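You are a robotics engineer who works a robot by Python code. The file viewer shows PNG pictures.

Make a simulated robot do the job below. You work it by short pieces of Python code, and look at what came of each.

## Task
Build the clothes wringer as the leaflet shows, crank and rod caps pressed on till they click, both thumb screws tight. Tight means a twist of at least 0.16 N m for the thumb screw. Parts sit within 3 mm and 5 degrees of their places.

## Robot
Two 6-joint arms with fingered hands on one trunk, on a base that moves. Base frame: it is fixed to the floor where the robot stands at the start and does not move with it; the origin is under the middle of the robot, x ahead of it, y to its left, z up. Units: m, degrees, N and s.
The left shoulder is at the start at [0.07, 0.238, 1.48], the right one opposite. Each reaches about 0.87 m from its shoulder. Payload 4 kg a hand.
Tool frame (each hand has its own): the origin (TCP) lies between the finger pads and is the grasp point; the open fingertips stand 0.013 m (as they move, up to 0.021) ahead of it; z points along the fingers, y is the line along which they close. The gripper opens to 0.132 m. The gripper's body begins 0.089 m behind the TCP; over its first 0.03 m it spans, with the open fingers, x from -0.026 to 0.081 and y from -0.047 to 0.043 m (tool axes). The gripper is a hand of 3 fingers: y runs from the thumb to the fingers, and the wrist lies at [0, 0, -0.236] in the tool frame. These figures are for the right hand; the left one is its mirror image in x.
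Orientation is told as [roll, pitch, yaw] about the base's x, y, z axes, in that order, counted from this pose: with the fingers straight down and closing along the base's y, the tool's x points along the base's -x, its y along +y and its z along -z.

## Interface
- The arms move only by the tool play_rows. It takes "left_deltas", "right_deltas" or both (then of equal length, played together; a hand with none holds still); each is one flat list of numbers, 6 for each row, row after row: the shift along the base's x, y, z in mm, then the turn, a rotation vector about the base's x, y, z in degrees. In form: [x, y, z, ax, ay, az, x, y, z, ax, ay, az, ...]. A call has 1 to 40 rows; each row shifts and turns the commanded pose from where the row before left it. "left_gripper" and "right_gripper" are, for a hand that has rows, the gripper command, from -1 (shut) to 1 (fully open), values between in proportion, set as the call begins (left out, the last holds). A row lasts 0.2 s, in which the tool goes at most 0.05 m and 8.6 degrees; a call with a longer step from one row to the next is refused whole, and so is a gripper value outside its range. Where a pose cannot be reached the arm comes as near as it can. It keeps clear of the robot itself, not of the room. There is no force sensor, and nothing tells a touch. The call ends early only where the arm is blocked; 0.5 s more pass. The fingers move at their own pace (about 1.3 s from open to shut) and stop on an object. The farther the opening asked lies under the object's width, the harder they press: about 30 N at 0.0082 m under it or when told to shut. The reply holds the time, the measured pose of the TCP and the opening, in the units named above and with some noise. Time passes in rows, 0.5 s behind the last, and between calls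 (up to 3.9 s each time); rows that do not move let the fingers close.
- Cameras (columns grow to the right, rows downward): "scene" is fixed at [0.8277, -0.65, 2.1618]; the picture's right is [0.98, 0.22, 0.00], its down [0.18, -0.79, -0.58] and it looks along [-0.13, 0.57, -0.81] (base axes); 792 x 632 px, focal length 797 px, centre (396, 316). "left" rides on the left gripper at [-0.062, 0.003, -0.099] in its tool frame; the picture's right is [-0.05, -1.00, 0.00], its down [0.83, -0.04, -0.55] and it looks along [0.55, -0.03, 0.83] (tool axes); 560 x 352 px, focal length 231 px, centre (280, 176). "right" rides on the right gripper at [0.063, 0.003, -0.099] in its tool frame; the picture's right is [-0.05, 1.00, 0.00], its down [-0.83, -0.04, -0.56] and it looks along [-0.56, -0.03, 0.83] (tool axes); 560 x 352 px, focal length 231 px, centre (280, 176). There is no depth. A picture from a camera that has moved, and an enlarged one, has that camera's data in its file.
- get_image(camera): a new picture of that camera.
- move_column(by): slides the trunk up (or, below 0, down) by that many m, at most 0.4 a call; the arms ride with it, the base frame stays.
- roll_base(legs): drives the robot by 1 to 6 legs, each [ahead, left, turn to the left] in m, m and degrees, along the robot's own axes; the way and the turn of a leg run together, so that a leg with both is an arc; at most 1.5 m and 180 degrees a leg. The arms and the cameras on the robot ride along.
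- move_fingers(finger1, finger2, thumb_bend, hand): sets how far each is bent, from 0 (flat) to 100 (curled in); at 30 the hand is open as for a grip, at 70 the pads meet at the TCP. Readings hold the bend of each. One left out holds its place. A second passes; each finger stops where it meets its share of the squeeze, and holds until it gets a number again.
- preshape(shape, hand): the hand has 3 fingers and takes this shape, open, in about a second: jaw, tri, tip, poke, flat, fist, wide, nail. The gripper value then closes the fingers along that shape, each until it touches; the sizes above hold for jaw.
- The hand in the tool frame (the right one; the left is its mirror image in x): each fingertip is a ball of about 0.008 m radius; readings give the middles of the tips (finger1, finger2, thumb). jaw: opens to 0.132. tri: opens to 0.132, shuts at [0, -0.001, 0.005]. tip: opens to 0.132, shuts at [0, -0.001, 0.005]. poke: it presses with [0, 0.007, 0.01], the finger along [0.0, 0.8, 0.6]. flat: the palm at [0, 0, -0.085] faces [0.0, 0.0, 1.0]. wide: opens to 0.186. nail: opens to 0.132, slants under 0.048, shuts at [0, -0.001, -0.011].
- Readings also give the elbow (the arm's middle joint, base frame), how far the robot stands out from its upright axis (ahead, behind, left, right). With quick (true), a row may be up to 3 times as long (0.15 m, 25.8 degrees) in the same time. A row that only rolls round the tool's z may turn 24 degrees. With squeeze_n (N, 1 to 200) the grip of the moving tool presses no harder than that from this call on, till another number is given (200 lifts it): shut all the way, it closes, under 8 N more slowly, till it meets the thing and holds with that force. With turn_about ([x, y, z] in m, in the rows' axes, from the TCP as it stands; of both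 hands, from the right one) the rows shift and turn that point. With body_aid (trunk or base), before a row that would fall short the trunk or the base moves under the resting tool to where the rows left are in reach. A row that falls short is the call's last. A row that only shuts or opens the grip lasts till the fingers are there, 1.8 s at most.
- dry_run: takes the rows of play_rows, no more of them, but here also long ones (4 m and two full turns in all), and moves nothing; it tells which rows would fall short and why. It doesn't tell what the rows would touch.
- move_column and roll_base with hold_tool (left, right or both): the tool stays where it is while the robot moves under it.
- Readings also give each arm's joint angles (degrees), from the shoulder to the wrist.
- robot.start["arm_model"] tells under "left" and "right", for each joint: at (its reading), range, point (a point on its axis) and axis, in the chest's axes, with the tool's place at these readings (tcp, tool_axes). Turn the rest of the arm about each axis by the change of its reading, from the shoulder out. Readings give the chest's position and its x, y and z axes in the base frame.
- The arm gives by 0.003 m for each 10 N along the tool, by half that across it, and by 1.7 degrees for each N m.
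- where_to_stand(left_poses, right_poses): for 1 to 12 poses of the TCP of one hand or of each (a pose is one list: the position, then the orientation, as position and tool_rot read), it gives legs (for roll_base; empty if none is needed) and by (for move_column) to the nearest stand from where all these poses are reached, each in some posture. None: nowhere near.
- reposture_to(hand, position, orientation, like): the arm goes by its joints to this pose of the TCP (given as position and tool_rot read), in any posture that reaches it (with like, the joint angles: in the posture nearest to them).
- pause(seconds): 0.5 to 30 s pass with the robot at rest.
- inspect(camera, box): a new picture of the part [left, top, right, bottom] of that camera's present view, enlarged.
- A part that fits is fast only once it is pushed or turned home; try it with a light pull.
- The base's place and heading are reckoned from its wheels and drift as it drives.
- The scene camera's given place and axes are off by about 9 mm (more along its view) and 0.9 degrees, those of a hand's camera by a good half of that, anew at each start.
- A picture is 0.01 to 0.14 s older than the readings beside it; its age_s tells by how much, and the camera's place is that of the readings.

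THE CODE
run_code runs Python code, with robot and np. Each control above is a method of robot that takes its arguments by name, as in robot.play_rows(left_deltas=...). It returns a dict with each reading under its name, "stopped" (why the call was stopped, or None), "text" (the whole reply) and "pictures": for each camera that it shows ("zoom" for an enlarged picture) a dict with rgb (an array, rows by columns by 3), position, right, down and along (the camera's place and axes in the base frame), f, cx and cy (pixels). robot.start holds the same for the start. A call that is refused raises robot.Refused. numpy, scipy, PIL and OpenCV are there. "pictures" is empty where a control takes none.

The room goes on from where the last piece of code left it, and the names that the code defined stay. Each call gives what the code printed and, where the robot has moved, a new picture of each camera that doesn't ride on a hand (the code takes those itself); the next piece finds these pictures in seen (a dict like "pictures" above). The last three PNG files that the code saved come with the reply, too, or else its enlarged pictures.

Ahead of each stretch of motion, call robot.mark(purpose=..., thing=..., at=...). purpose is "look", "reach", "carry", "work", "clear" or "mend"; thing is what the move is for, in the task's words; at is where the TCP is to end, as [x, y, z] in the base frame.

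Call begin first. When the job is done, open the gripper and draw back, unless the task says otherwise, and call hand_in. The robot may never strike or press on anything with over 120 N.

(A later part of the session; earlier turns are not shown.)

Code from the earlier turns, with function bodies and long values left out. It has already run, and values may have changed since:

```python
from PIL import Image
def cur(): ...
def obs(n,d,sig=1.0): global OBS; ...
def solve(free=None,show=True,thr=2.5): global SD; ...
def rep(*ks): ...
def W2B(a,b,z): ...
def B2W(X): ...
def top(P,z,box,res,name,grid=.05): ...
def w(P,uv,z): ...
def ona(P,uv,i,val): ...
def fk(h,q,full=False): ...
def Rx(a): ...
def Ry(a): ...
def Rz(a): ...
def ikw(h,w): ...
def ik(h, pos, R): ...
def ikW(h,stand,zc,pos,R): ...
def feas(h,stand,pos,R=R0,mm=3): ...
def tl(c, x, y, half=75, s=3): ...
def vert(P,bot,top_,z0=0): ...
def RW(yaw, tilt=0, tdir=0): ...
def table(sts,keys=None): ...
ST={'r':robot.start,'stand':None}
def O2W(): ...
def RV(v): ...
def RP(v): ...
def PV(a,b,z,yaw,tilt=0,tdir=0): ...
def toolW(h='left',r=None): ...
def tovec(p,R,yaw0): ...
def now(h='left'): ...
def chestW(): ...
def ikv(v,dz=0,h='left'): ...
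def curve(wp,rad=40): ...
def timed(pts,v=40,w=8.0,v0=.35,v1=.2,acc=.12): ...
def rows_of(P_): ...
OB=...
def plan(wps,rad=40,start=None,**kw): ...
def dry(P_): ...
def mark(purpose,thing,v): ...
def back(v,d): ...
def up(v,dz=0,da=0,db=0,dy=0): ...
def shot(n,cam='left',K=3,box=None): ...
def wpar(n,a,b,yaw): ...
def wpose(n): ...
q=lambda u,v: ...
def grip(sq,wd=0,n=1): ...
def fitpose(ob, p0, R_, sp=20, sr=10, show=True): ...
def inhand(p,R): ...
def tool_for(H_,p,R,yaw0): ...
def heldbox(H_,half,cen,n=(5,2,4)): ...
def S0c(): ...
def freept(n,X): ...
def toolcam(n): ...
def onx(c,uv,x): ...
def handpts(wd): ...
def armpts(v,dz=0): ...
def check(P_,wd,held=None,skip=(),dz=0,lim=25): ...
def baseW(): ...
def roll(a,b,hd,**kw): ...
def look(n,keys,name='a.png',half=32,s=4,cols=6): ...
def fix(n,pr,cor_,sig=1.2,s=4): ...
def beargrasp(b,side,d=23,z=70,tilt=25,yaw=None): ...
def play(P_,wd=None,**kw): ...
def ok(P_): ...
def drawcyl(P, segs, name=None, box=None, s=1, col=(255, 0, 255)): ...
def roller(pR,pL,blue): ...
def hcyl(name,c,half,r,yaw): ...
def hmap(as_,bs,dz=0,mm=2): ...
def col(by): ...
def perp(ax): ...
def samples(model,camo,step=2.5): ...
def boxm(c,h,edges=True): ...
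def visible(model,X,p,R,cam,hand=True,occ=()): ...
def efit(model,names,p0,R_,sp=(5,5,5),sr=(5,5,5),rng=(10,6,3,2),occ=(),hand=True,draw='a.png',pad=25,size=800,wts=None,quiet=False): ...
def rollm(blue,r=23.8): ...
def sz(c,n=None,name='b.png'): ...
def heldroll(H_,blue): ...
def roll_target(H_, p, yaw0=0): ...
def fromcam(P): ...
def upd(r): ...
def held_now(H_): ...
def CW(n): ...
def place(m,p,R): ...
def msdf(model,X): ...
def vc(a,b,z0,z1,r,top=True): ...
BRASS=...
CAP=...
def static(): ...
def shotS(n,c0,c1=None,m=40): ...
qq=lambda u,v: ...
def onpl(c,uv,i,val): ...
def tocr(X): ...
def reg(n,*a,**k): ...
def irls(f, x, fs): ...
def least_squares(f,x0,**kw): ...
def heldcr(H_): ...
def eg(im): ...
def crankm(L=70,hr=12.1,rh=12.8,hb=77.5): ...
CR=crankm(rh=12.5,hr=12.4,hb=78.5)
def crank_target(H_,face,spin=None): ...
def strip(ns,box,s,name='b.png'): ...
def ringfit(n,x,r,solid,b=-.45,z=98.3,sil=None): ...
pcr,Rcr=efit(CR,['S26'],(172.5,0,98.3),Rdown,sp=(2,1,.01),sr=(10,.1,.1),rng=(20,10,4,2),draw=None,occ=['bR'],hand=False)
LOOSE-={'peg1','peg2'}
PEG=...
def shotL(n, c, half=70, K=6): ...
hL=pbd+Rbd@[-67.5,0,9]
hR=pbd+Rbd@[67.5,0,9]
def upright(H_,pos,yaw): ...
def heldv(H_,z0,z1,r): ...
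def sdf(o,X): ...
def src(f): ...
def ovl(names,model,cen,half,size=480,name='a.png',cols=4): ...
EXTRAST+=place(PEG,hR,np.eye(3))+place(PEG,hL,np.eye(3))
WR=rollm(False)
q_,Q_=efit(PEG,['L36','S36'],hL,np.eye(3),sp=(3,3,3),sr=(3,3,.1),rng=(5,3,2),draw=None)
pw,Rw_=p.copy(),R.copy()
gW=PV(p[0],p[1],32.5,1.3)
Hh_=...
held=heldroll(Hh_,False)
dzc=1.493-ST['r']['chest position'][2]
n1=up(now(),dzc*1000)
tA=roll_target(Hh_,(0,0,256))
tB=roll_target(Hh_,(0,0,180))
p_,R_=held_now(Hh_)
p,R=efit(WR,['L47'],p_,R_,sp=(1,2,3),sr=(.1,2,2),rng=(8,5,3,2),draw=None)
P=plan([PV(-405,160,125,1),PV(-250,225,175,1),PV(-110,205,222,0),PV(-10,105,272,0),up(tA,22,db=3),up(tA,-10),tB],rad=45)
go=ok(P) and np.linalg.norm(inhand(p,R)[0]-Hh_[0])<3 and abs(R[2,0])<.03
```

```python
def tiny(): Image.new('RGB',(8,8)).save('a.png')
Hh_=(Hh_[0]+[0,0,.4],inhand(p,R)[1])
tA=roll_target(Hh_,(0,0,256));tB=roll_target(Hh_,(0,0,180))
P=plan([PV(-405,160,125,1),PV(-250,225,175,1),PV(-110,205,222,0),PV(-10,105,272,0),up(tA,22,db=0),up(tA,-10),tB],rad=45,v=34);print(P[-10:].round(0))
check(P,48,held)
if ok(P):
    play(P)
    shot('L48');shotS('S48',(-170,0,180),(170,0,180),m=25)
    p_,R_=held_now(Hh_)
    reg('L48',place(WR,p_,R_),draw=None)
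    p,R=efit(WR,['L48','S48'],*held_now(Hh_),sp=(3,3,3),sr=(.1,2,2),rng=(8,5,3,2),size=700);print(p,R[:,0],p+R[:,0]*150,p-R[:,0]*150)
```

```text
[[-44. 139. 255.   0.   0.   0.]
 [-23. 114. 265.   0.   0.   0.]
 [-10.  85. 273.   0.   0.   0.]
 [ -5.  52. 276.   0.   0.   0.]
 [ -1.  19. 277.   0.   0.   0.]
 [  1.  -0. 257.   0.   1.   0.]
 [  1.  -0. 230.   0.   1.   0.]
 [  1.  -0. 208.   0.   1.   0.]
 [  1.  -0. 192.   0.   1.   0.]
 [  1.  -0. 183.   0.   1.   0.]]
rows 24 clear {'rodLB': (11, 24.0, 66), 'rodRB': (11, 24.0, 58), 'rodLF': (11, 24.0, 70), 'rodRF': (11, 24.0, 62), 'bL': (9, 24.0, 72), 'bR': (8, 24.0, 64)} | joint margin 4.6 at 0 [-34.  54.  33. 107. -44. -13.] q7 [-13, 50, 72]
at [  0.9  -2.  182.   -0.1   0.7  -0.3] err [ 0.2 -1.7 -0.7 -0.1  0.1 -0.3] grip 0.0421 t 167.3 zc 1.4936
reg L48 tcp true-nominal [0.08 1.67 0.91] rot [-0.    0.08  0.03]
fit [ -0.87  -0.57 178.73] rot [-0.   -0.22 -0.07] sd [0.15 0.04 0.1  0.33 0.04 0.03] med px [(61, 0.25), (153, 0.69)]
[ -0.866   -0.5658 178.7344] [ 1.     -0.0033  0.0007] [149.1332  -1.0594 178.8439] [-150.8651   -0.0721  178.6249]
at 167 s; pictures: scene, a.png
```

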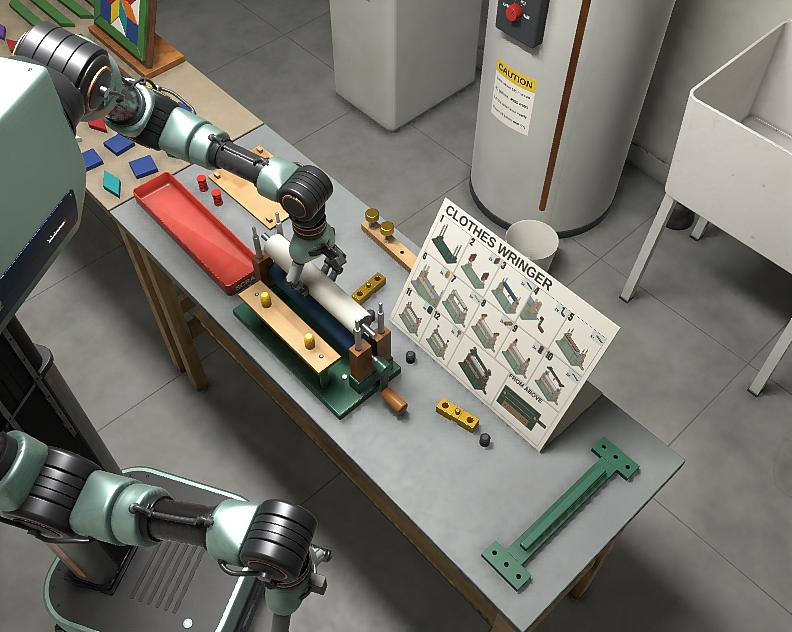

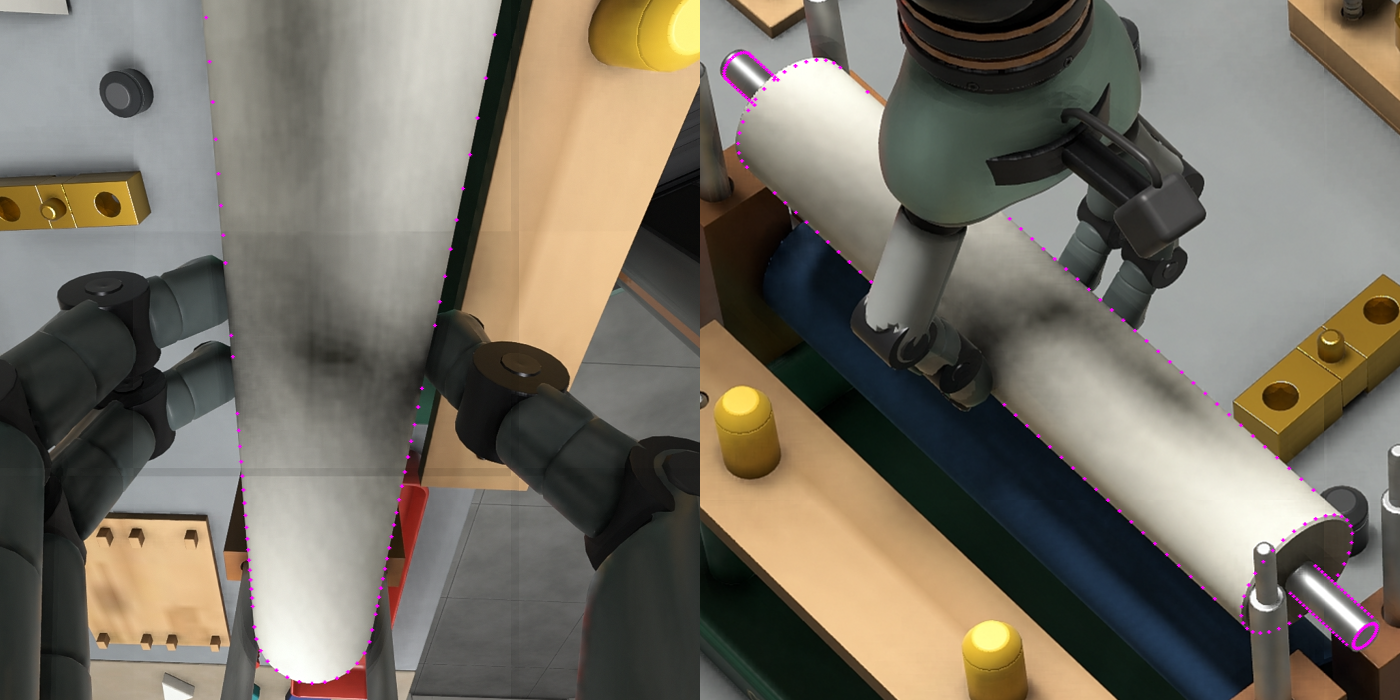

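```python
Hh_=inhand(p,R)
t1=roll_target(Hh_,(0,0,168));t2=roll_target(Hh_,(0,0,145.8))
P=plan([t1,t2],v=6,v0=.7,v1=.35,rad=5);print(P.round(1))
if ok(P):
    play(P)
    shot('L49');shotS('S49',(-170,0,146),(170,0,146),m=25)
    p_,R_=held_now(Hh_)
    reg('L49',place(WR,p_,R_),draw=None)
    p,R=efit(WR,['L49','S49'],*held_now(Hh_),sp=(3,3,3),sr=(.1,2,2),rng=(8,5,3,2),size=700,occ=static());print(p,R[:,0],p+R[:,0]*150,p-R[:,0]*150)
    q_,Q_=efit(PEG,['L49','S49'],hR,np.eye(3),sp=(3,3,3),sr=(2,2,.1),rng=(5,3,2),draw='b.png',size=400);print(q_-hR)
```

```text
[[  1.   -0.3 182.9  -0.1   0.8  -0.3]
 [  1.4  -0.1 178.1   0.    0.8  -0.2]
 [  1.8   0.2 172.3   0.1   0.8  -0. ]
 [  1.9   0.3 166.4   0.1   0.8   0. ]
 [  1.9   0.3 160.8   0.1   0.8   0. ]
 [  1.9   0.3 156.2   0.1   0.8   0. ]
 [  1.9   0.3 152.6   0.1   0.8   0. ]
 [  1.9   0.3 150.    0.1   0.8   0. ]]
at [  3.2   0.5 151.   -0.    0.7  -0.2] err [ 1.3  0.3  1.  -0.1 -0.1 -0.2] grip 0.0422 t 169.5 zc 1.4936
reg L49 tcp true-nominal [-0.21  0.83 -0.67] rot [0.03 0.06 0.05]
Traceback (most recent call last):
  File "code101", line 9, in <module>
    p,R=efit(WR,['L49','S49'],*held_now(Hh_),sp=(3,3,3),sr=(.1,2,2),rng=(8,5,3,2),size=700,occ=static());print(p,R[:,0],p+R[:,0]*150,p-R[:,0]*150)
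        ~~~~^^^^^^^^^^^^^^^^^^^^^^^^^^^^^^^^^^^^^^^^^^^^^^^^^^^^^^^^^^^^^^^^^^^^^^^^^^^^^^^^^^^^^^^^^^^^
  File "code47", line 57, in efit
    X,T_=samples(model,R.T@(c['position']-p));v=visible(model,X,p,R,c,IMG[n].get('r',True) if hand else False,occ);XW=X@R.T+p
                                                ~~~~~~~^^^^^^^^^^^^^^^^^^^^^^^^^^^^^^^^^^^^^^^^^^^^^^^^^^^^^^^^^^^
  File "code47", line 44, in visible
    for n in occ: vis&=sdf(OB[n],YW).reshape(len(X),-1).min(1)>.5
                           ~~^^^
KeyError: ('cyl', (-150, -28, 150), (-150, -28, 208.5), 6)
at 170 s; pictures: scene, 1151_zoom.png, 1152_zoom.png, 1153_zoom.png
```

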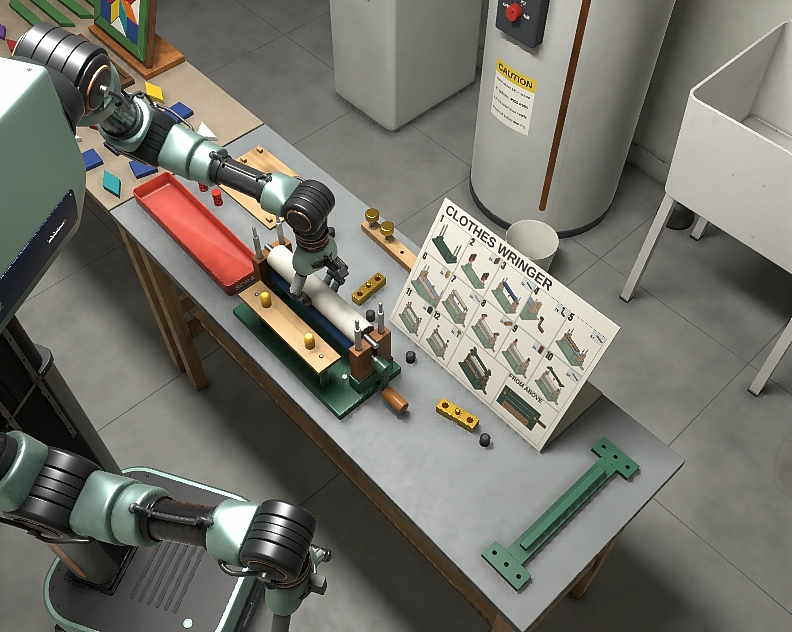

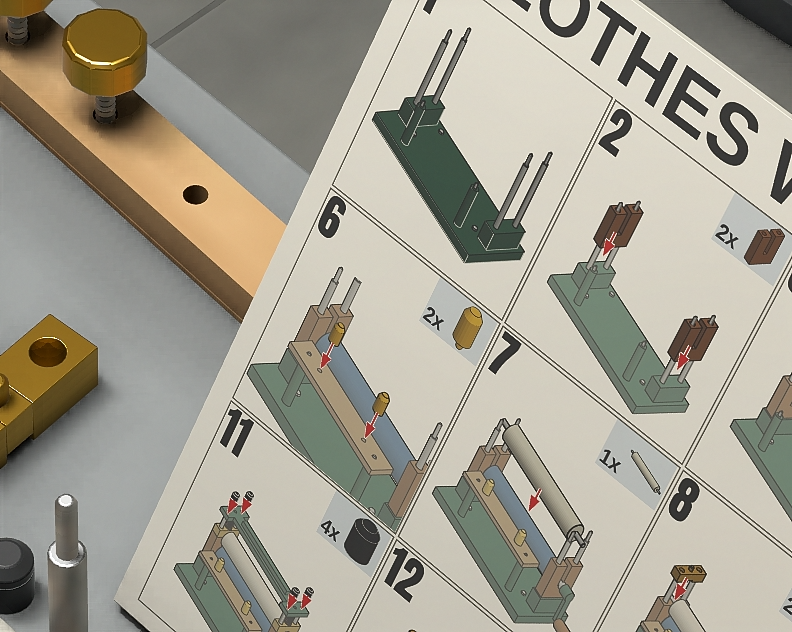

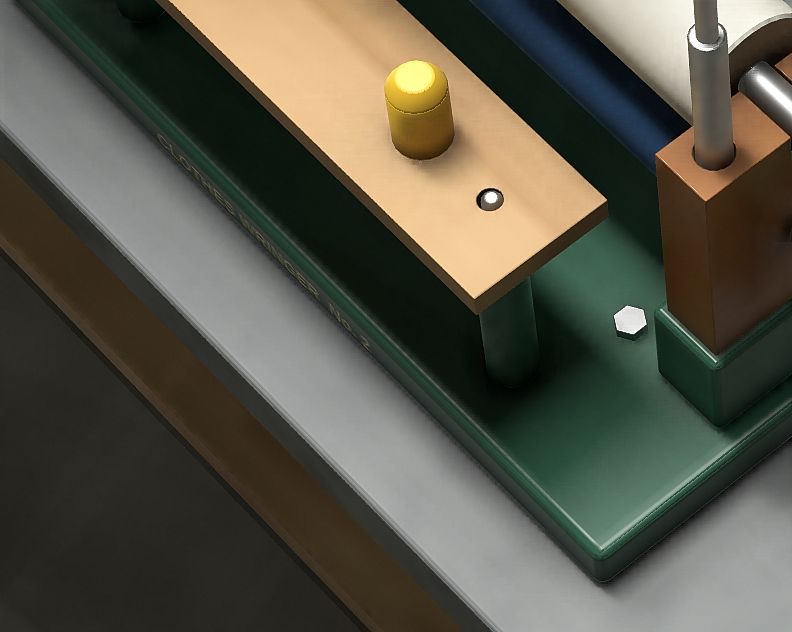

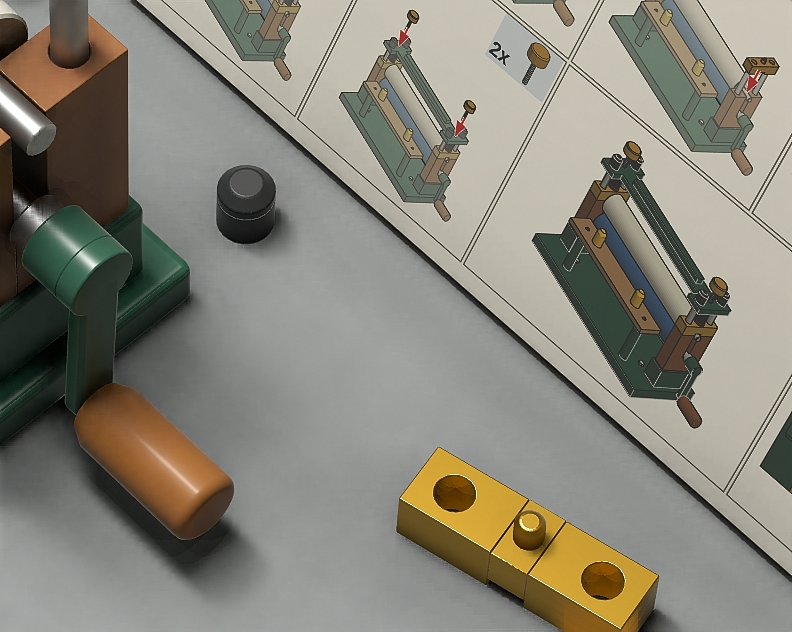

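```python
p,R=efit(WR,['L49','S49'],*held_now(Hh_),sp=(3,3,3),sr=(.1,2,2),rng=(8,5,3,2),size=600,occ=('bL','bR','rodRF','rodLF'));print(p,R[:,0],p+R[:,0]*150,p-R[:,0]*150)
shotS('S50',(67,-78,117),(250,0,28),m=25)
q_,Q_=efit(PEG,['L49','S50'],hR,np.eye(3),sp=(3,3,3),sr=(2,2,.1),rng=(5,3,2),draw='b.png',size=400);print(q_-hR)
print(pcr,Rcr);print(CR)
q_,Q_=efit(CR,['S50'],pcr,Rcr,sp=(1,.1,.1),sr=(8,.3,.3),rng=(8,5,3,2),draw='c.png',size=400);print(q_,Q_)
```

```text
fit [  0.13   0.91 145.7 ] rot [-0.    0.51  0.02] sd [0.14 0.04 0.12 0.33 0.05 0.03] med px [(59, 0.38), (110, 0.64)]
[  0.1331   0.9105 145.7032] [ 1.     -0.0014 -0.0077] [150.1285   0.6997 144.5528] [-149.8624    1.1213  146.8535]
fit [ 66.92 -78.42 117.51] rot [-1.18 -0.72 -0.  ] sd [0.09 0.14 0.09 0.32 0.23 0.33] med px [(49, 1.2), (102, 0.72)]
[-0.0981 -0.6329  0.4947]
[172.8259  -0.2867  98.3007] [[-1.     -0.0024  0.0026]
 [ 0.0024  0.0959  0.9954]
 [-0.0027  0.9954 -0.0959]]
[('cyl', (-1, 0, 0), (-23, 0, 0), 12.4), ('circ', (-0.4, 0, 0), (1, 0, 0), 12.4), ('circ', (0, 0, 0), (1, 0, 0), 6.3), ('circ', (-23.5, 0, 0), (1, 0, 0), 12.4), ('box', array([-20.7, -37. ,   0. ]), array([ 3., 37.,  7.])), ('cyl', (-31, -70, 0), (-74.5, -70, 0), 12.5), ('circ', (-77.0, -70, 0), (1, 0, 0), 11.8)]
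fit [172.87  -0.21  98.38] rot [ 1.78 -0.12 -0.28] sd [0.18 0.17 0.31 0.24 0.2  0.33] med px [(140, 0.66)]
[172.8732  -0.206   98.3812] [[-1.     -0.0042  0.0076]
 [ 0.0074  0.065   0.9979]
 [-0.0047  0.9979 -0.065 ]]
at 170 s; pictures: a.png, b.png, c.png
```

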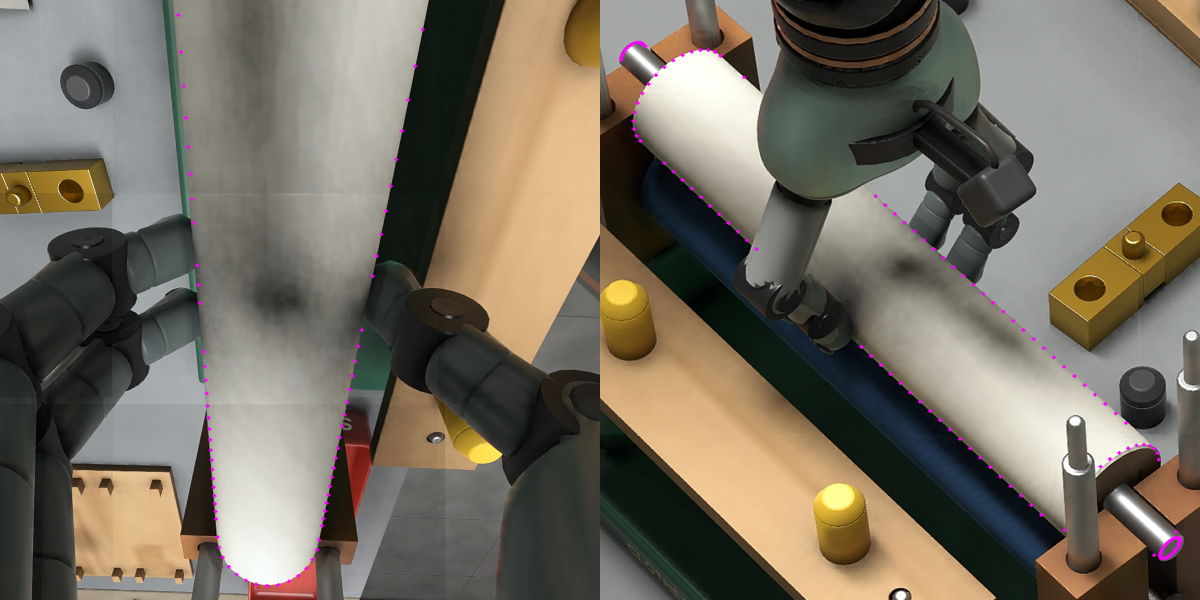

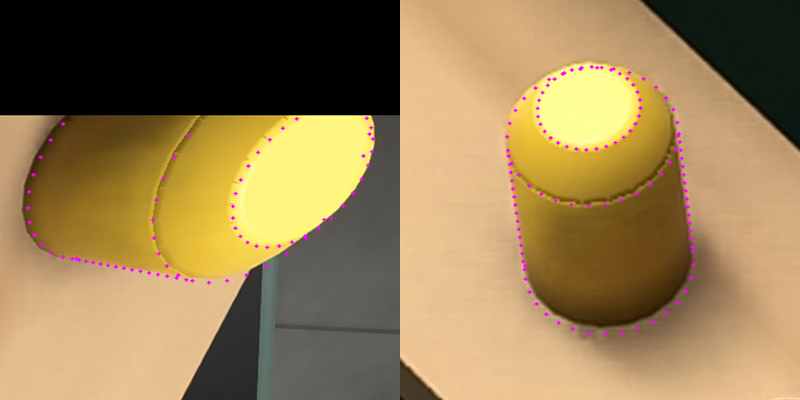

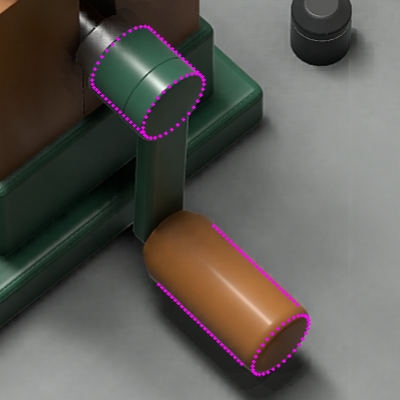

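```python
n0=now();P=np.vstack([n0,up(n0,0,db=-1.3)]);play(P)
shot('L51');shotS('S51',(-170,0,146),(250,0,28),m=25)
p_,R_=held_now(Hh_)
reg('L51',place(WR,p_,R_),draw=None)
p,R=efit(WR,['L51','S51'],*held_now(Hh_),sp=(3,3,3),sr=(.1,2,2),rng=(8,5,3,2),draw=None,occ=('bL','bR','rodRF','rodLF'));print(p,R[:,0],p+R[:,0]*150,p-R[:,0]*150)
q_,Q_=efit(CR,['S51'],pcr,Rcr,sp=(1,.1,.1),sr=(8,.3,.3),rng=(8,5,3,2),draw='a.png',size=300);print(q_,np.degrees(Q_[1,1]))
```

```text
at [  3.1   0.2 151.   -0.    0.8  -0.3] err [ 0.1  0.1  0.6 -0.   0.  -0. ] grip 0.0422 t 169.8 zc 1.4932
reg L51 tcp true-nominal [-0.16  0.87 -0.67] rot [0.04 0.05 0.04]
fit [  0.1    0.69 145.72] rot [-0.    0.45  0.03] sd [0.14 0.04 0.12 0.33 0.05 0.03] med px [(60, 0.45), (112, 0.68)]
[  0.1028   0.6899 145.7239] [ 1.     -0.0014 -0.0077] [150.0982   0.4808 144.5704] [-149.8926    0.8989  146.8775]
fit [172.88  -0.29  98.36] rot [ 2.47 -0.01 -0.51] sd [0.18 0.17 0.31 0.25 0.2  0.33] med px [(143, 0.98)]
[172.8767  -0.2942  98.3563] 3.038008536404165
at 170 s; pictures: scene, a.png
```

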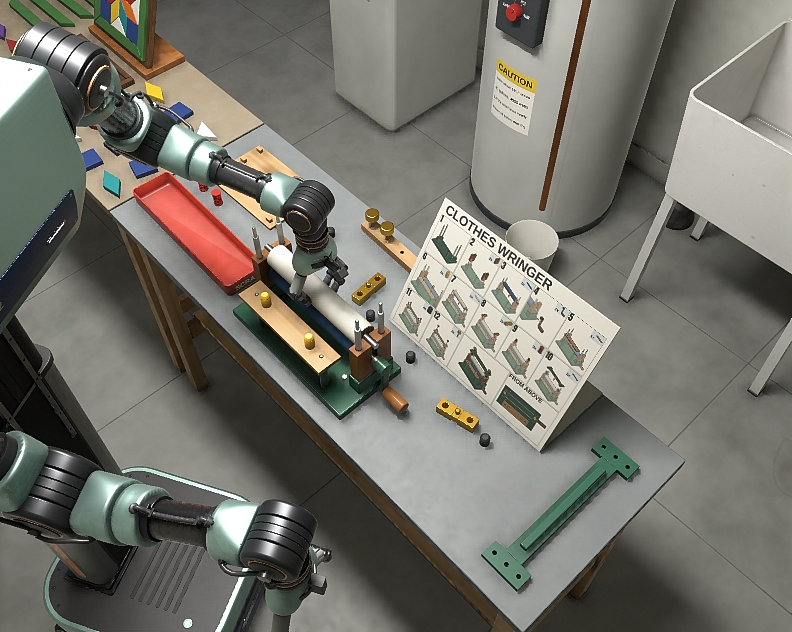

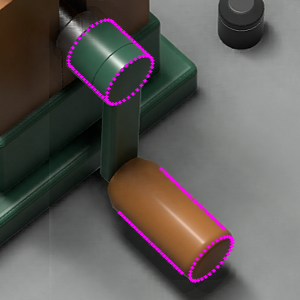

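```python
pwh,Rwh=p.copy(),R.copy()
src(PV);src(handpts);print(BRASS);print(wpose('br1'),wpose('br2'),cur()['cap4'])
zc=ST['r']['chest position'][2]
def qq_(v,z_):
    q,m=ikv(v,z_-zc);return None if q is None else (q.round(0).tolist(),round(m))
for tilt in (0,10,20):
    print('tilt',tilt)
    for z in (165,240,275): print('  place',z,qq_(PV(150,0,z,0,tilt,0),1.493))
    for z_ in (1.25,1.3,1.35): print('  pick',z_,qq_(PV(325,68,19,102,tilt,102),z_),qq_(PV(325,68,70,102,tilt,102),z_))
tiny()
```

```text
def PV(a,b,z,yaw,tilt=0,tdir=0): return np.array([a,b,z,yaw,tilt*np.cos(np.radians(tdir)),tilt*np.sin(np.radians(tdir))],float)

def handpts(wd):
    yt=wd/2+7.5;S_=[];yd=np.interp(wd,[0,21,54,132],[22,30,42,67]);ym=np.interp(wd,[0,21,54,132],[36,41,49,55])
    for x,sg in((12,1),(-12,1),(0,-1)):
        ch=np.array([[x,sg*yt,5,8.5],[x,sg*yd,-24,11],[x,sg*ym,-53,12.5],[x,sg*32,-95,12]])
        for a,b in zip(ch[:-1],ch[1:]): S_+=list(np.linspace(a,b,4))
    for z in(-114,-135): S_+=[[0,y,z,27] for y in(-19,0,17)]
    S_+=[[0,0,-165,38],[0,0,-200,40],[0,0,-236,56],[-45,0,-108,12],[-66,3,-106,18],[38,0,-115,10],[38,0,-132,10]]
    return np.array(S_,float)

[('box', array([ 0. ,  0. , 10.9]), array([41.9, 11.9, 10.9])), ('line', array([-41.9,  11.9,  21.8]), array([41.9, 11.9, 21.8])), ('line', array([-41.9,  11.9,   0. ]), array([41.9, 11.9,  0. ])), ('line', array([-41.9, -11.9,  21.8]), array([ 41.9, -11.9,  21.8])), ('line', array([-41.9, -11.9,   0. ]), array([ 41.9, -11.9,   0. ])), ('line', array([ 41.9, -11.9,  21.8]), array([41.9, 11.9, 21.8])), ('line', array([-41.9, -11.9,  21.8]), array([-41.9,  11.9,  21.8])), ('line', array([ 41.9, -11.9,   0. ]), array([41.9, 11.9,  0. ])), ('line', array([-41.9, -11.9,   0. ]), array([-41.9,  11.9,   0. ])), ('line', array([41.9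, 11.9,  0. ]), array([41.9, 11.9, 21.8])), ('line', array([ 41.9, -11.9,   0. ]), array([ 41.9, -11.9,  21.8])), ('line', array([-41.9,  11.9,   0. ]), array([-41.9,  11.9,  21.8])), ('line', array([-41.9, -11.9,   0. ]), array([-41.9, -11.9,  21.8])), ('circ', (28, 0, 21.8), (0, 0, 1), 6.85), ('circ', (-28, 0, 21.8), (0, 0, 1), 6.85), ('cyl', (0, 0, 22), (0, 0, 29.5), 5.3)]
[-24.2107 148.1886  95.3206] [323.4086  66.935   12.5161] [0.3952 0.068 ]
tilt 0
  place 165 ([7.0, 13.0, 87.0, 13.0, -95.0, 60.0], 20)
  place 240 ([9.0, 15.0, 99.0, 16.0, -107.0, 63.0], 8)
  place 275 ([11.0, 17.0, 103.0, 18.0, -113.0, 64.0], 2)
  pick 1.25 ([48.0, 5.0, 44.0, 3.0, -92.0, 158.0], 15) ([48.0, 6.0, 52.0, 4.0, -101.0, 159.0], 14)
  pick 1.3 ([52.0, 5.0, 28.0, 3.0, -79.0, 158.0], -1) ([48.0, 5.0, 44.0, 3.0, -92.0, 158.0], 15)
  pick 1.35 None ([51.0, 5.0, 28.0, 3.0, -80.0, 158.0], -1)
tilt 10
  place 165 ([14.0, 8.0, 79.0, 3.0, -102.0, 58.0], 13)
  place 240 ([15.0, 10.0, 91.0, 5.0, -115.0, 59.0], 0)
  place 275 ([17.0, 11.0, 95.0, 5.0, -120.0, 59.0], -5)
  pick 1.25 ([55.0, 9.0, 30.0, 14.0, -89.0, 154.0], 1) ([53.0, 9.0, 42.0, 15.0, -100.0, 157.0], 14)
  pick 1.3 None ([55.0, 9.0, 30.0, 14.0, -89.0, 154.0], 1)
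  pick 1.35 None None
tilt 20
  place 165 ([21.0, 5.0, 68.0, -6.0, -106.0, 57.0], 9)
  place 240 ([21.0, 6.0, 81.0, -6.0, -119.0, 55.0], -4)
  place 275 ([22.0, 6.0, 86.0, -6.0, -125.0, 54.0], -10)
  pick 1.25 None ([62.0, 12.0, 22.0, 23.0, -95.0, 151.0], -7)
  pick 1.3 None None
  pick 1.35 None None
at 170 s; pictures: a.png
```

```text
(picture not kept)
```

```python
for tilt in (-8,-15,-22):
    print('tilt',tilt)
    for z_ in (1.493,1.43):
        print('  place',z_,[qq_(PV(150,0,z,0,tilt,0),z_) for z in (165,240,275)])
    for z_ in (1.27,1.3,1.33,1.36): print('  pick',z_,qq_(PV(325,68,19,102,tilt,102),z_),qq_(PV(325,68,70,102,tilt,102),z_))
print('left')
for tilt,td in ((0,0),(15,0),(25,0),(-15,0),(15,90),(25,90),(20,45)):
    print(tilt,td,[qq_(PV(-150,0,z,0,tilt,td),1.493) for z in (165,240,275)])
tiny()
```

```text
tilt -8
  place 1.493 [([2.0, 17.0, 92.0, 20.0, -87.0, 61.0], 28), ([3.0, 21.0, 104.0, 25.0, -99.0, 66.0], 16), ([5.0, 23.0, 108.0, 27.0, -104.0, 69.0], 11)]
  place 1.43 [([3.0, 20.0, 102.0, 24.0, -97.0, 65.0], 18), ([7.0, 24.0, 111.0, 30.0, -108.0, 71.0], 7), ([10.0, 26.0, 114.0, 33.0, -113.0, 74.0], 2)]
  pick 1.27 ([45.0, 2.0, 45.0, -6.0, -88.0, 161.0], 17) ([45.0, 2.0, 55.0, -6.0, -97.0, 160.0], 18)
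  pick 1.3 ([46.0, 2.0, 37.0, -6.0, -81.0, 162.0], 8) ([45.0, 2.0, 50.0, -6.0, -92.0, 160.0], 21)
  pick 1.33 ([51.0, 2.0, 23.0, -7.0, -71.0, 163.0], -6) ([45.0, 2.0, 43.0, -6.0, -86.0, 161.0], 14)
  pick 1.36 None ([47.0, 2.0, 34.0, -6.0, -78.0, 162.0], 5)
tilt -15
  place 1.493 [([-2.0, 20.0, 95.0, 27.0, -79.0, 61.0], 36), ([-2.0, 25.0, 107.0, 32.0, -90.0, 68.0], 25), ([-0.0, 28.0, 111.0, 35.0, -94.0, 72.0], 21)]
  place 1.43 [([-2.0, 25.0, 105.0, 31.0, -88.0, 67.0], 27), ([1.0, 31.0, 114.0, 38.0, -98.0, 75.0], 17), ([4.0, 34.0, 118.0, 41.0, -102.0, 78.0], 13)]
  pick 1.27 ([42.0, -1.0, 49.0, -15.0, -87.0, 163.0], 20) ([42.0, -1.0, 58.0, -15.0, -95.0, 161.0], 20)
  pick 1.3 ([44.0, -1.0, 41.0, -15.0, -80.0, 165.0], 12) ([42.0, -1.0, 53.0, -15.0, -90.0, 162.0], 22)
  pick 1.33 ([47.0, -1.0, 30.0, -15.0, -72.0, 167.0], 1) ([43.0, -1.0, 47.0, -15.0, -85.0, 163.0], 18)
  pick 1.36 None ([44.0, -1.0, 38.0, -15.0, -78.0, 165.0], 10)
tilt -22
  place 1.493 [([-7.0, 23.0, 97.0, 34.0, -70.0, 61.0], 45), ([-7.0, 30.0, 109.0, 38.0, -79.0, 70.0], 35), ([-6.0, 34.0, 114.0, 41.0, -82.0, 74.0], 30)]
  place 1.43 [([-7.0, 29.0, 107.0, 37.0, -77.0, 68.0], 37), ([-5.0, 38.0, 117.0, 44.0, -85.0, 78.0], 27), ([-3.0, 42.0, 121.0, 48.0, -88.0, 82.0], 23)]
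  pick 1.27 ([40.0, -3.0, 51.0, -24.0, -85.0, 165.0], 20) ([40.0, -4.0, 60.0, -24.0, -93.0, 162.0], 19)
  pick 1.3 ([42.0, -3.0, 43.0, -24.0, -79.0, 168.0], 14) ([40.0, -3.0, 55.0, -24.0, -89.0, 164.0], 20)
  pick 1.33 ([45.0, -3.0, 32.0, -25.0, -72.0, 171.0], 3) ([41.0, -3.0, 48.0, -24.0, -83.0, 166.0], 20)
  pick 1.36 None ([42.0, -3.0, 40.0, -24.0, -77.0, 169.0], 11)
left
0 0 [None, None, None]
15 0 [([-38.0, 55.0, 110.0, 43.0, -79.0, 79.0], 25), None, None]
25 0 [([-28.0, 43.0, 106.0, 31.0, -98.0, 72.0], 17), ([-36.0, 65.0, 118.0, 51.0, -94.0, 88.0], 15), None]
-15 0 [None, None, None]
15 90 [([-52.0, 76.0, 101.0, 84.0, -47.0, 62.0], 4), None, None]
25 90 [([-39.0, 66.0, 91.0, 89.0, -65.0, 48.0], 14), None, None]
20 45 [([-33.0, 57.0, 99.0, 61.0, -81.0, 67.0], 23), None, None]
at 170 s; pictures: a.png
```

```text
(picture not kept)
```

```python
OB['white']=['h',np.array([0,0.5,145.8]),134,24,0];OB['whiteshaft']=['h',np.array([0,0.5,145.8]),166,6,0]
EXTRAST.append(('scyl',(-134,.5,145.8),(134,.5,145.8),24))
v=wpose('br2');gB=PV(v[0],v[1],19,v[2]+90,-5,v[2]+90);dcol=1.28-zc;hi=up(gB,50-dcol*1000);print(gB,hi)
n0=now()
P=np.vstack([n0,plan([PV(3,0,215,0),PV(70,10,268,22,-3,0),PV(190,35,275,65,-5,50),hi],start=n0,rad=45,v0=.3)]);print(P.round(0))
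check(P[1:],64);check(P[7:],92);print(ok(P))
check(np.linspace(up(gB,50),gB,5),92,dz=dcol)
for f_ in (.25,.5,.75): check(np.array([up(hi,dcol*1000*f_)]*2),92,dz=dcol*f_)
print(toolW('right',ST['r'])[0]);tiny()
```

```text
[323.4086  66.935   19.     102.5161   1.0836  -4.8812] [323.4086  66.935  282.2    102.5161   1.0836  -4.8812]
[[  3.   1. 150.   0.   1.  -0.]
 [  3.   1. 150.   0.   1.  -0.]
 [  3.   1. 167.   0.   1.  -0.]
 [  5.   1. 193.   1.   0.  -0.]
 [ 20.   3. 225.   6.  -1.  -0.]
 [ 44.   6. 247.  13.  -2.  -0.]
 [ 67.  10. 261.  21.  -3.  -0.]
 [ 90.  14. 268.  29.  -3.  -1.]
 [113.  19. 270.  37.  -3.  -1.]
 [135.  23. 272.  45.  -3.  -2.]
 [157.  28. 273.  53.  -3.  -3.]
 [180.  33. 274.  61.  -3.  -3.]
 [205.  39. 276.  69.  -3.  -4.]
 [233.  45. 277.  77.  -2.  -4.]
 [260.  52. 279.  85.  -1.  -4.]
 [284.  57. 280.  91.  -0.  -5.]
 [302.  62. 281.  96.   0.  -5.]
 [315.  65. 282. 100.   1.  -5.]
 [323.  67. 282. 103.   1.  -5.]]
rows 17 clear {'board': (22, 0.0, 24), 'white': (6, 0.0, 24), 'whiteshaft': (24, 0.0, 24), 'rodRF': (24, 7.3, 24), 'rodRB': (24, 10.3, 0)} | joint margin 7.8 at 9 [  11.   20.  101.   20. -107.  117.] q7 [67, 117, 160]
rows 11 clear {'rodRF': (21, 1.0, 24)} | joint margin 7.8 at 3 [  11.   20.  101.   20. -107.  117.] q7 [101, 135, 160]
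True
rows 4 clear {'rodRF': (6, 4.0, 'arm'), 'br2': (2, 3.3, 1), 'cap4': (2, 4.0, 25), 'table': (4, 4.0, 0)} | joint margin 13.0 at 4 [ 46.   3.  42.  -3. -86. 161.] q7 [160, 160, 161]
rows 1 clear {} | joint margin 19.4 at 0 [ 45.   3.  52.  -2. -96. 160.] q7 [160, 160, 160]
rows 1 clear {} | joint margin 19.4 at 0 [ 45.   3.  52.  -2. -96. 160.] q7 [160, 160, 160]
rows 1 clear {} | joint margin 19.4 at 0 [ 45.   3.  52.  -2. -96. 160.] q7 [160, 160, 160]
[ 0.4709 -0.4098  0.2615]
at 170 s; pictures: scene, a.png
```

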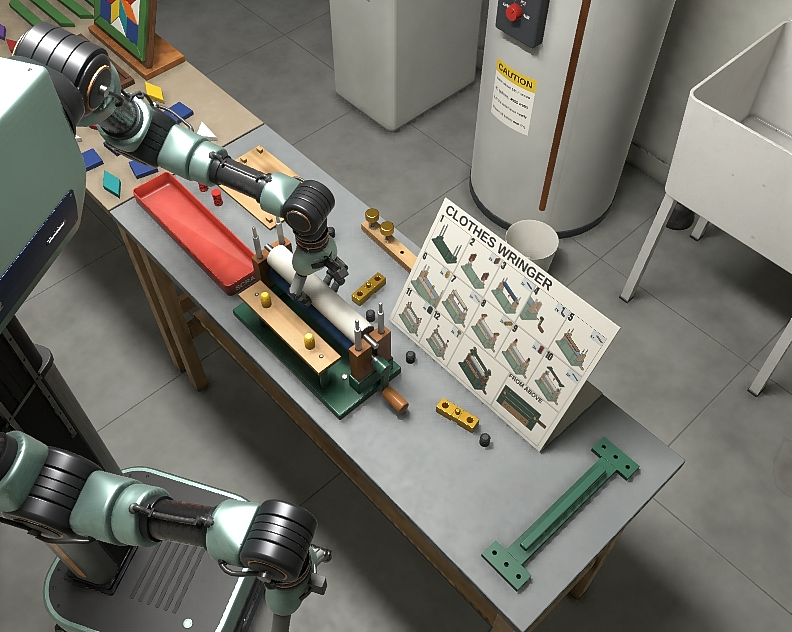

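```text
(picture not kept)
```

```python
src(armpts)
def armclr(v,dz,names=('rodRF','rodRB','rodLF','rodLB','leaflet')):
    A_=armpts(v,dz);return {n:round(float((sdf(OB[n],A_[:,:3])-A_[:,3]).min())) for n in names if (sdf(OB[n],A_[:,:3])-A_[:,3]).min()<80}
for z_ in (1.28,1.295,1.31):
    for la,lb in ((1,-5),(0,0),(-8,0),(-8,-5),(0,5),(-12,0)):
        g_=gB.copy();g_[4:]=la,lb;print(z_,la,lb,qq_(g_,z_),armclr(g_,z_-zc) if qq_(g_,z_) else None)
print(armpts(gB,dcol).round(0));tiny()
```

```text
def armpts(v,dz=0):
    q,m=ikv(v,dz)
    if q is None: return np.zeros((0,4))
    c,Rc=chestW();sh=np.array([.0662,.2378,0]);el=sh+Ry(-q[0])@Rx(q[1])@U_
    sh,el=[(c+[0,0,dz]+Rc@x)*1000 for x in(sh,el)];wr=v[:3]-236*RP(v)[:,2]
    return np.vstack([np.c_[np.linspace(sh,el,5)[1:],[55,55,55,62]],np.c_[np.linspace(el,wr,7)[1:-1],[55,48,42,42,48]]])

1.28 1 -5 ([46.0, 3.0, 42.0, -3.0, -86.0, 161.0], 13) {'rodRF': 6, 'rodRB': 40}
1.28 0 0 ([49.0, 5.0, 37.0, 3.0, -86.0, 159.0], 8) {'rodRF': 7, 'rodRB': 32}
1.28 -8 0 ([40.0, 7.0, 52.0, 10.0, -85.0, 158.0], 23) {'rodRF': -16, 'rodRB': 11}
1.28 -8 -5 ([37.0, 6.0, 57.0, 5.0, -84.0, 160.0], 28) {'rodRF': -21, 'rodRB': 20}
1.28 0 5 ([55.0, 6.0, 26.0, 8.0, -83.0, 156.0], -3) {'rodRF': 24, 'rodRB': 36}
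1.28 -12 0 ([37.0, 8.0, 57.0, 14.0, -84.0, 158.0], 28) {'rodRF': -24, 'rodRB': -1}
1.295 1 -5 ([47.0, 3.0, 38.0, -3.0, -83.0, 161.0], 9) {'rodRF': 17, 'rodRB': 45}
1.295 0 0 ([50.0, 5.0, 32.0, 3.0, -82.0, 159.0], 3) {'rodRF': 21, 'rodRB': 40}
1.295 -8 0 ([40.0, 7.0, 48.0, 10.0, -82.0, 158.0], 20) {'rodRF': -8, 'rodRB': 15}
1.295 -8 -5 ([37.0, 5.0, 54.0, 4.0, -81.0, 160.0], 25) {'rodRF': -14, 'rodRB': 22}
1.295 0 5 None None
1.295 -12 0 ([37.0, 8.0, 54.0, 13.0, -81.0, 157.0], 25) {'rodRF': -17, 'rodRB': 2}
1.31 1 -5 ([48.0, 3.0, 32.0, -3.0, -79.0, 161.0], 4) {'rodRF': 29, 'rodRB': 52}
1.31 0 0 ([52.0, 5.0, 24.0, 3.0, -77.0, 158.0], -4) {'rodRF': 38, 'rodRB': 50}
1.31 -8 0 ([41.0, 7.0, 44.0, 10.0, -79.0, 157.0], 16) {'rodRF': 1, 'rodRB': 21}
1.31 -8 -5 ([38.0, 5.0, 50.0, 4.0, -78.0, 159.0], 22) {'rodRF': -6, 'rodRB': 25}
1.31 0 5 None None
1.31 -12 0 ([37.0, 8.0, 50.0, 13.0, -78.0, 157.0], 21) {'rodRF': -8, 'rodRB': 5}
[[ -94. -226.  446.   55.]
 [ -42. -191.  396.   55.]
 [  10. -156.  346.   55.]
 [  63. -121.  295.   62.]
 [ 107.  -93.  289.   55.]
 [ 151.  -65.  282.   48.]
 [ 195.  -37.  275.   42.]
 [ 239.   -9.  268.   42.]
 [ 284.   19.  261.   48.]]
at 170 s; pictures: a.png
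```

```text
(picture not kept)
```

```python
dcol=1.305-zc;hi=up(gB,48-dcol*1000);print(hi)
P=np.vstack([n0,plan([PV(3,0,215,0),PV(70,10,268,22,-3,0),PV(190,35,277,65,-5,50),hi],start=n0,rad=45,v0=.3)])
check(P[1:],92)
if ok(P):
    mark('clear','white roller',P[4]);play(P[:5],wd=64)
    mark('reach','brass block',gB);play(P[4:],wd=92)
    col(dcol)
    shot('L52');shotS('S52',(280,60,10),(400,70,10),m=25)
    reg('L52',[],draw=None)
    p,R=efit(BRASS,['L52','S52'],[v[0],v[1],0],Rz(v[2]),sp=(3,3,.3),sr=(.2,.2,2),rng=(8,5,3,2),size=600);print(p,np.degrees(np.arctan2(R[1,0],R[0,0])),now())
```

```text
[323.4086  66.935  255.2    102.5161   1.0836  -4.8812]
rows 17 clear {'board': (20, 0.0, 24), 'white': (20, 0.0, 24), 'rodRF': (21, 7.0, 24), 'rodRB': (24, 11.3, 0)} | joint margin 7.6 at 9 [  11.   20.  101.   20. -107.  117.] q7 [67, 117, 160]
at [ 17.3   1.1 224.6   5.6  -1.    0.2] err [-2.5 -1.5 -0.6  0.  -0.3  0.3] grip 0.064 t 172.0 zc 1.4932
at [320.6  63.8 254.4 102.6   1.   -5. ] err [-2.8 -3.1 -0.8  0.1 -0.1 -0.2] grip 0.0888 t 175.4 zc 1.4939
col -0.1882 [318.7  63.3  66.2 102.4   0.9  -4.9] zc 1.3086 t 178.2
reg L52 tcp true-nominal [0.23 0.72 0.08] rot [ 0.   -0.01 -0.03]
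fit [323.47  67.04  -0.09] rot [ 0.02 -0.15  0.06] sd [0.07 0.07 0.08 0.21 0.19 0.08] med px [(158, 0.68), (172, 0.27)]
[323.4692  67.0359  -0.0923] 12.57727911146209 [318.9778  63.9982  66.2344 102.3518   0.9049  -4.9208]
at 178 s; pictures: scene, a.png
```

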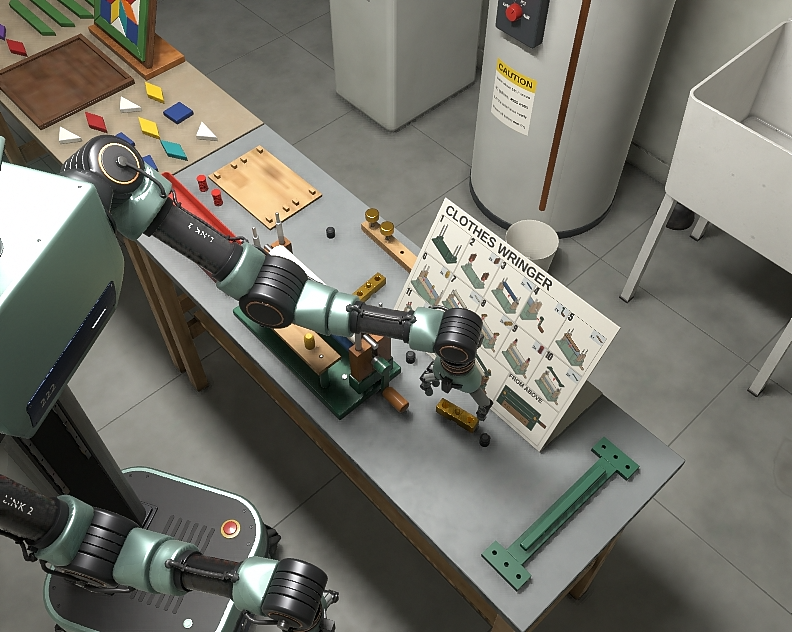

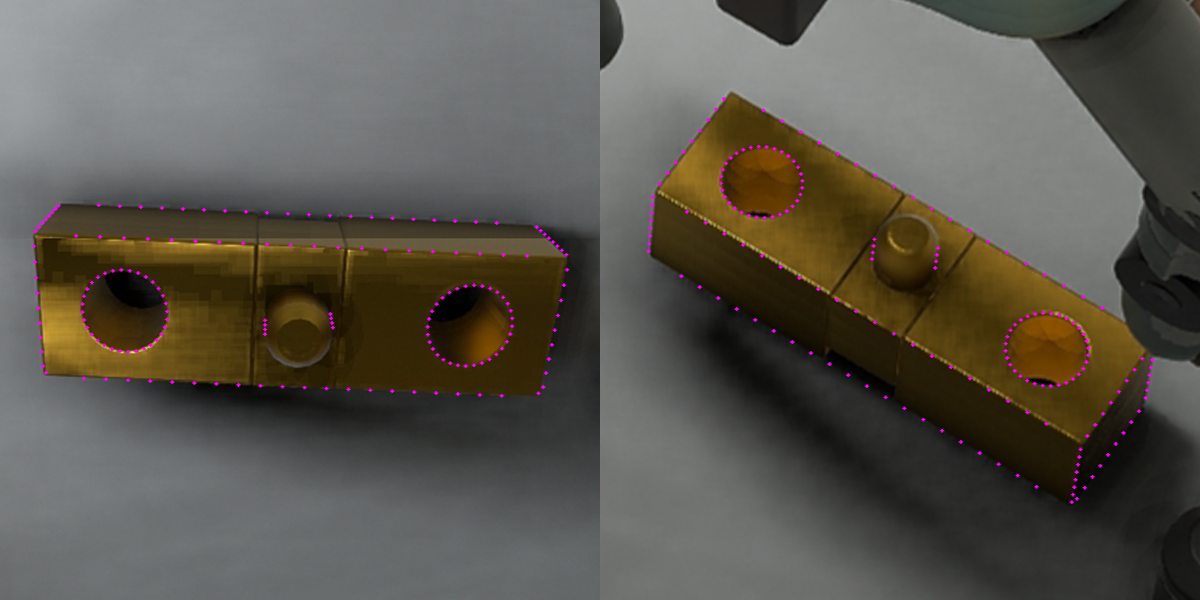

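```python
print(ST['r']['left_fingertips'])
zc=ST['r']['chest position'][2]
pb2,Rb2=p.copy(),R.copy();yb=np.degrees(np.arctan2(R[1,0],R[0,0]))
gB=PV(p[0],p[1],19,yb+90,-5,yb+90);gB[:2]-=R[:2,0]*.5
gB[:2]+=-RP(gB)[:2,2]*5
q_,Q_=efit(CAP,['L52','S52'],[*(cur()['cap4']*1000),0],np.eye(3),sp=(3,3,.3),sr=(.2,.2,.1),rng=(8,5,3,2),draw=None);print(q_)
P=plan([up(gB,28),gB],v=12,v0=.5,v1=.3,rad=10);print(P.round(1));check(P,92);print(ok(P));tiny()
```

```text
[[-0.0125, 0.0528, 0.0051], [0.0127, 0.0547, 0.005], [0.0004, -0.055, 0.0039]]
fit [395.84  67.88   0.15] rot [-0.35 -0.3   0.  ] sd [0.12 0.1  0.15 0.36 0.39 0.33] med px [(38, 0.51), (94, 0.46)]
[395.8383  67.8773   0.1531]
[[319.   64.   66.2 102.4   0.9  -4.9]
 [320.5  64.9  59.2 102.4   1.   -4.9]
 [322.3  66.   49.5 102.5   1.1  -4.9]
 [323.1  66.5  38.8 102.6   1.1  -4.9]
 [323.1  66.5  30.1 102.6   1.1  -4.9]
 [323.1  66.5  23.5 102.6   1.1  -4.9]
 [323.1  66.5  19.  102.6   1.1  -4.9]]
rows 6 clear {'br2': (2, 4.3, 25), 'cap4': (3, 6.0, 25), 'table': (4, 6.0, 0)} | joint margin 4.6 at 6 [ 48.   3.  33.  -3. -79. 161.] q7 [160, 161, 161]
True
at 178 s; pictures: scene, a.png
```

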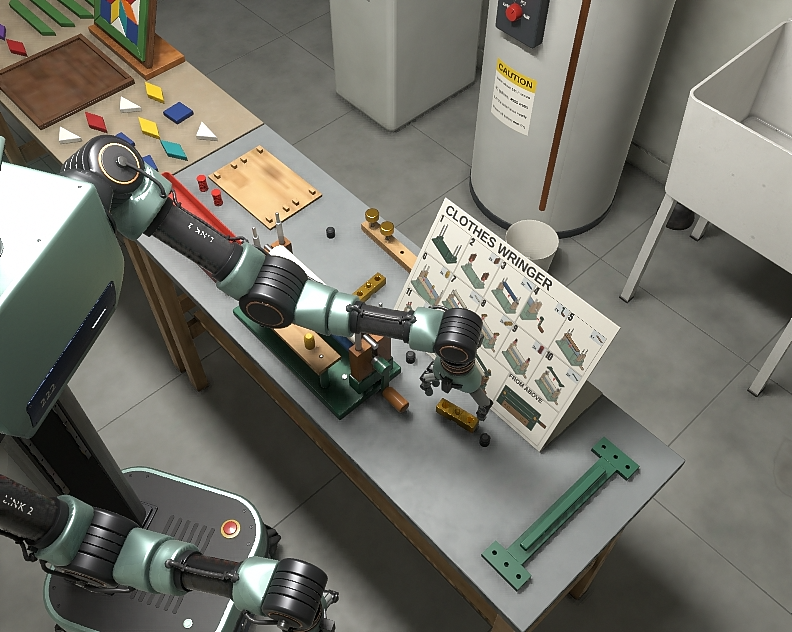

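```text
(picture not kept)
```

```python
play(P)
shot('L53');reg('L53',[],draw=None)
p,R=efit(BRASS,['L53'],pb2,Rb2,sp=(3,3,.3),sr=(.2,.2,2),rng=(8,5,3,2),size=600);print(inhand(p,R),now())
print(((np.array(ST['r']['left_fingertips'])*1000@RP(now()).T+now()[:3]-p)@R).round(1))
```

```text
at [326.3  67.1  20.  102.9   1.   -5. ] err [ 3.2  0.6  1.   0.3 -0.  -0.1] grip 0.0888 t 180.4 zc 1.3085
reg L53 tcp true-nominal [-1.81  0.47  0.47] rot [-0.01  0.01 -0.  ]
fit [323.62  67.28   0.2 ] rot [ 0.75  0.03 -0.03] sd [0.06 0.08 0.11 0.21 0.24 0.13] med px [(149, 0.5)]
(array([ 1.8376,  0.9512, 20.1798]), array([[ 0.006 , -0.9971, -0.0757],
       [-1.    , -0.0063,  0.0037],
       [-0.0042,  0.0757, -0.9971]])) [324.5125  67.537   20.4635 102.9159   1.0595  -4.9519]
[[-51.9  12.8  16.3]
 [-53.6 -12.3  14.5]
 [ 56.    0.6  16.1]]
at 180 s; pictures: scene, a.png
```

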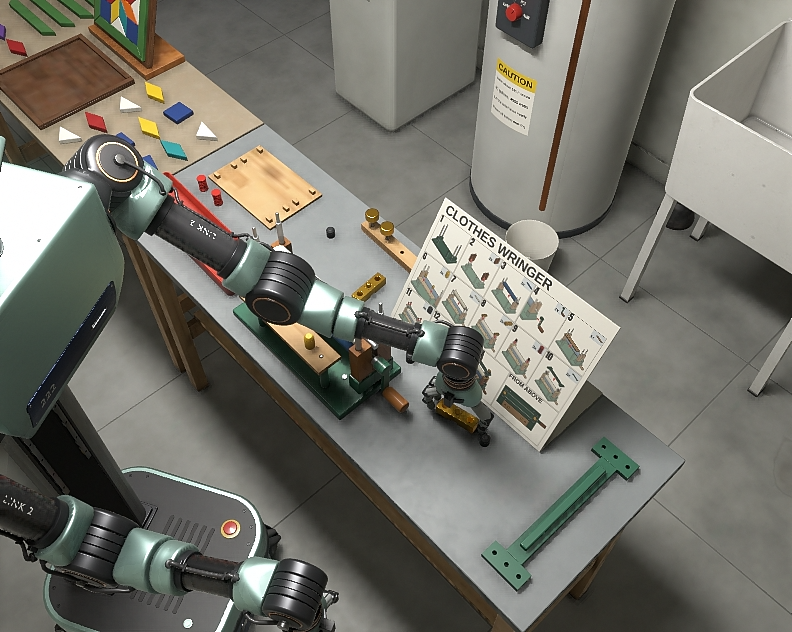

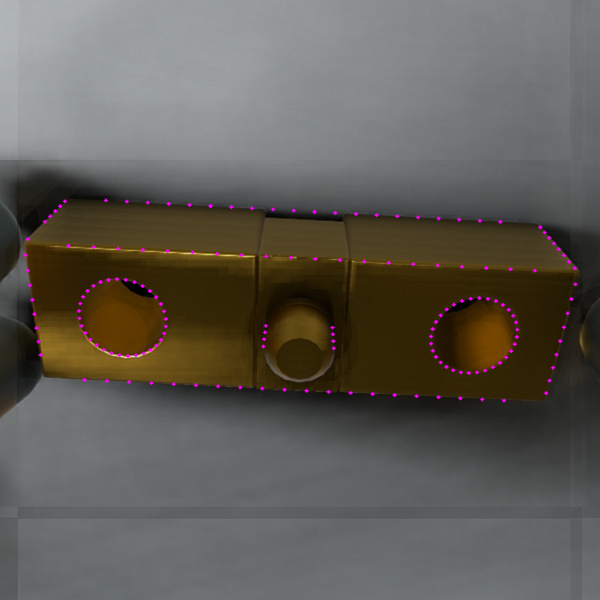

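```python
grip(22)
LOOSE.discard('br2');OB.pop('br2',None)
shot('L54');reg('L54',place(BRASS,p,R),draw=None)
p,R=efit(BRASS,['L54'],p,R,sp=(3,3,1),sr=(2,2,2),rng=(8,5,3,2),size=500);Hh_=inhand(p,R);print(Hh_,now())
print(((np.array(ST['r']['left_fingertips'])*1000@RP(now()).T+now()[:3]-p)@R).round(1))
```

```text
grip 0.0742 [46.0, 49.0, 48.0] [[-0.0122, 0.0483, 0.0045], [0.0112, 0.0427, 0.0047], [0.0, -0.0463, 0.0044]] t 181.7 [326.3  66.7  19.8 102.9   1.   -5. ]
reg L54 tcp true-nominal [-0.32 -0.56 -0.05] rot [-0.  0. -0.]
fit [324.71  67.18  -0.13] rot [ 0.11 -0.08 -1.8 ] sd [0.09 0.09 0.16 0.22 0.3  0.15] med px [(130, 0.48)]
(array([ 0.4285,  1.0163, 19.8981]), array([[ 0.0376, -0.9965, -0.0747],
       [-0.9993, -0.0381,  0.0049],
       [-0.0077,  0.0745, -0.9972]])) [325.9556  66.0985  19.7285 102.9455   1.0069  -4.9853]
[[-47.6   9.6  16.5]
 [-41.1 -13.5  14.6]
 [ 47.4   1.1  15.3]]
at 182 s; pictures: scene, a.png
```

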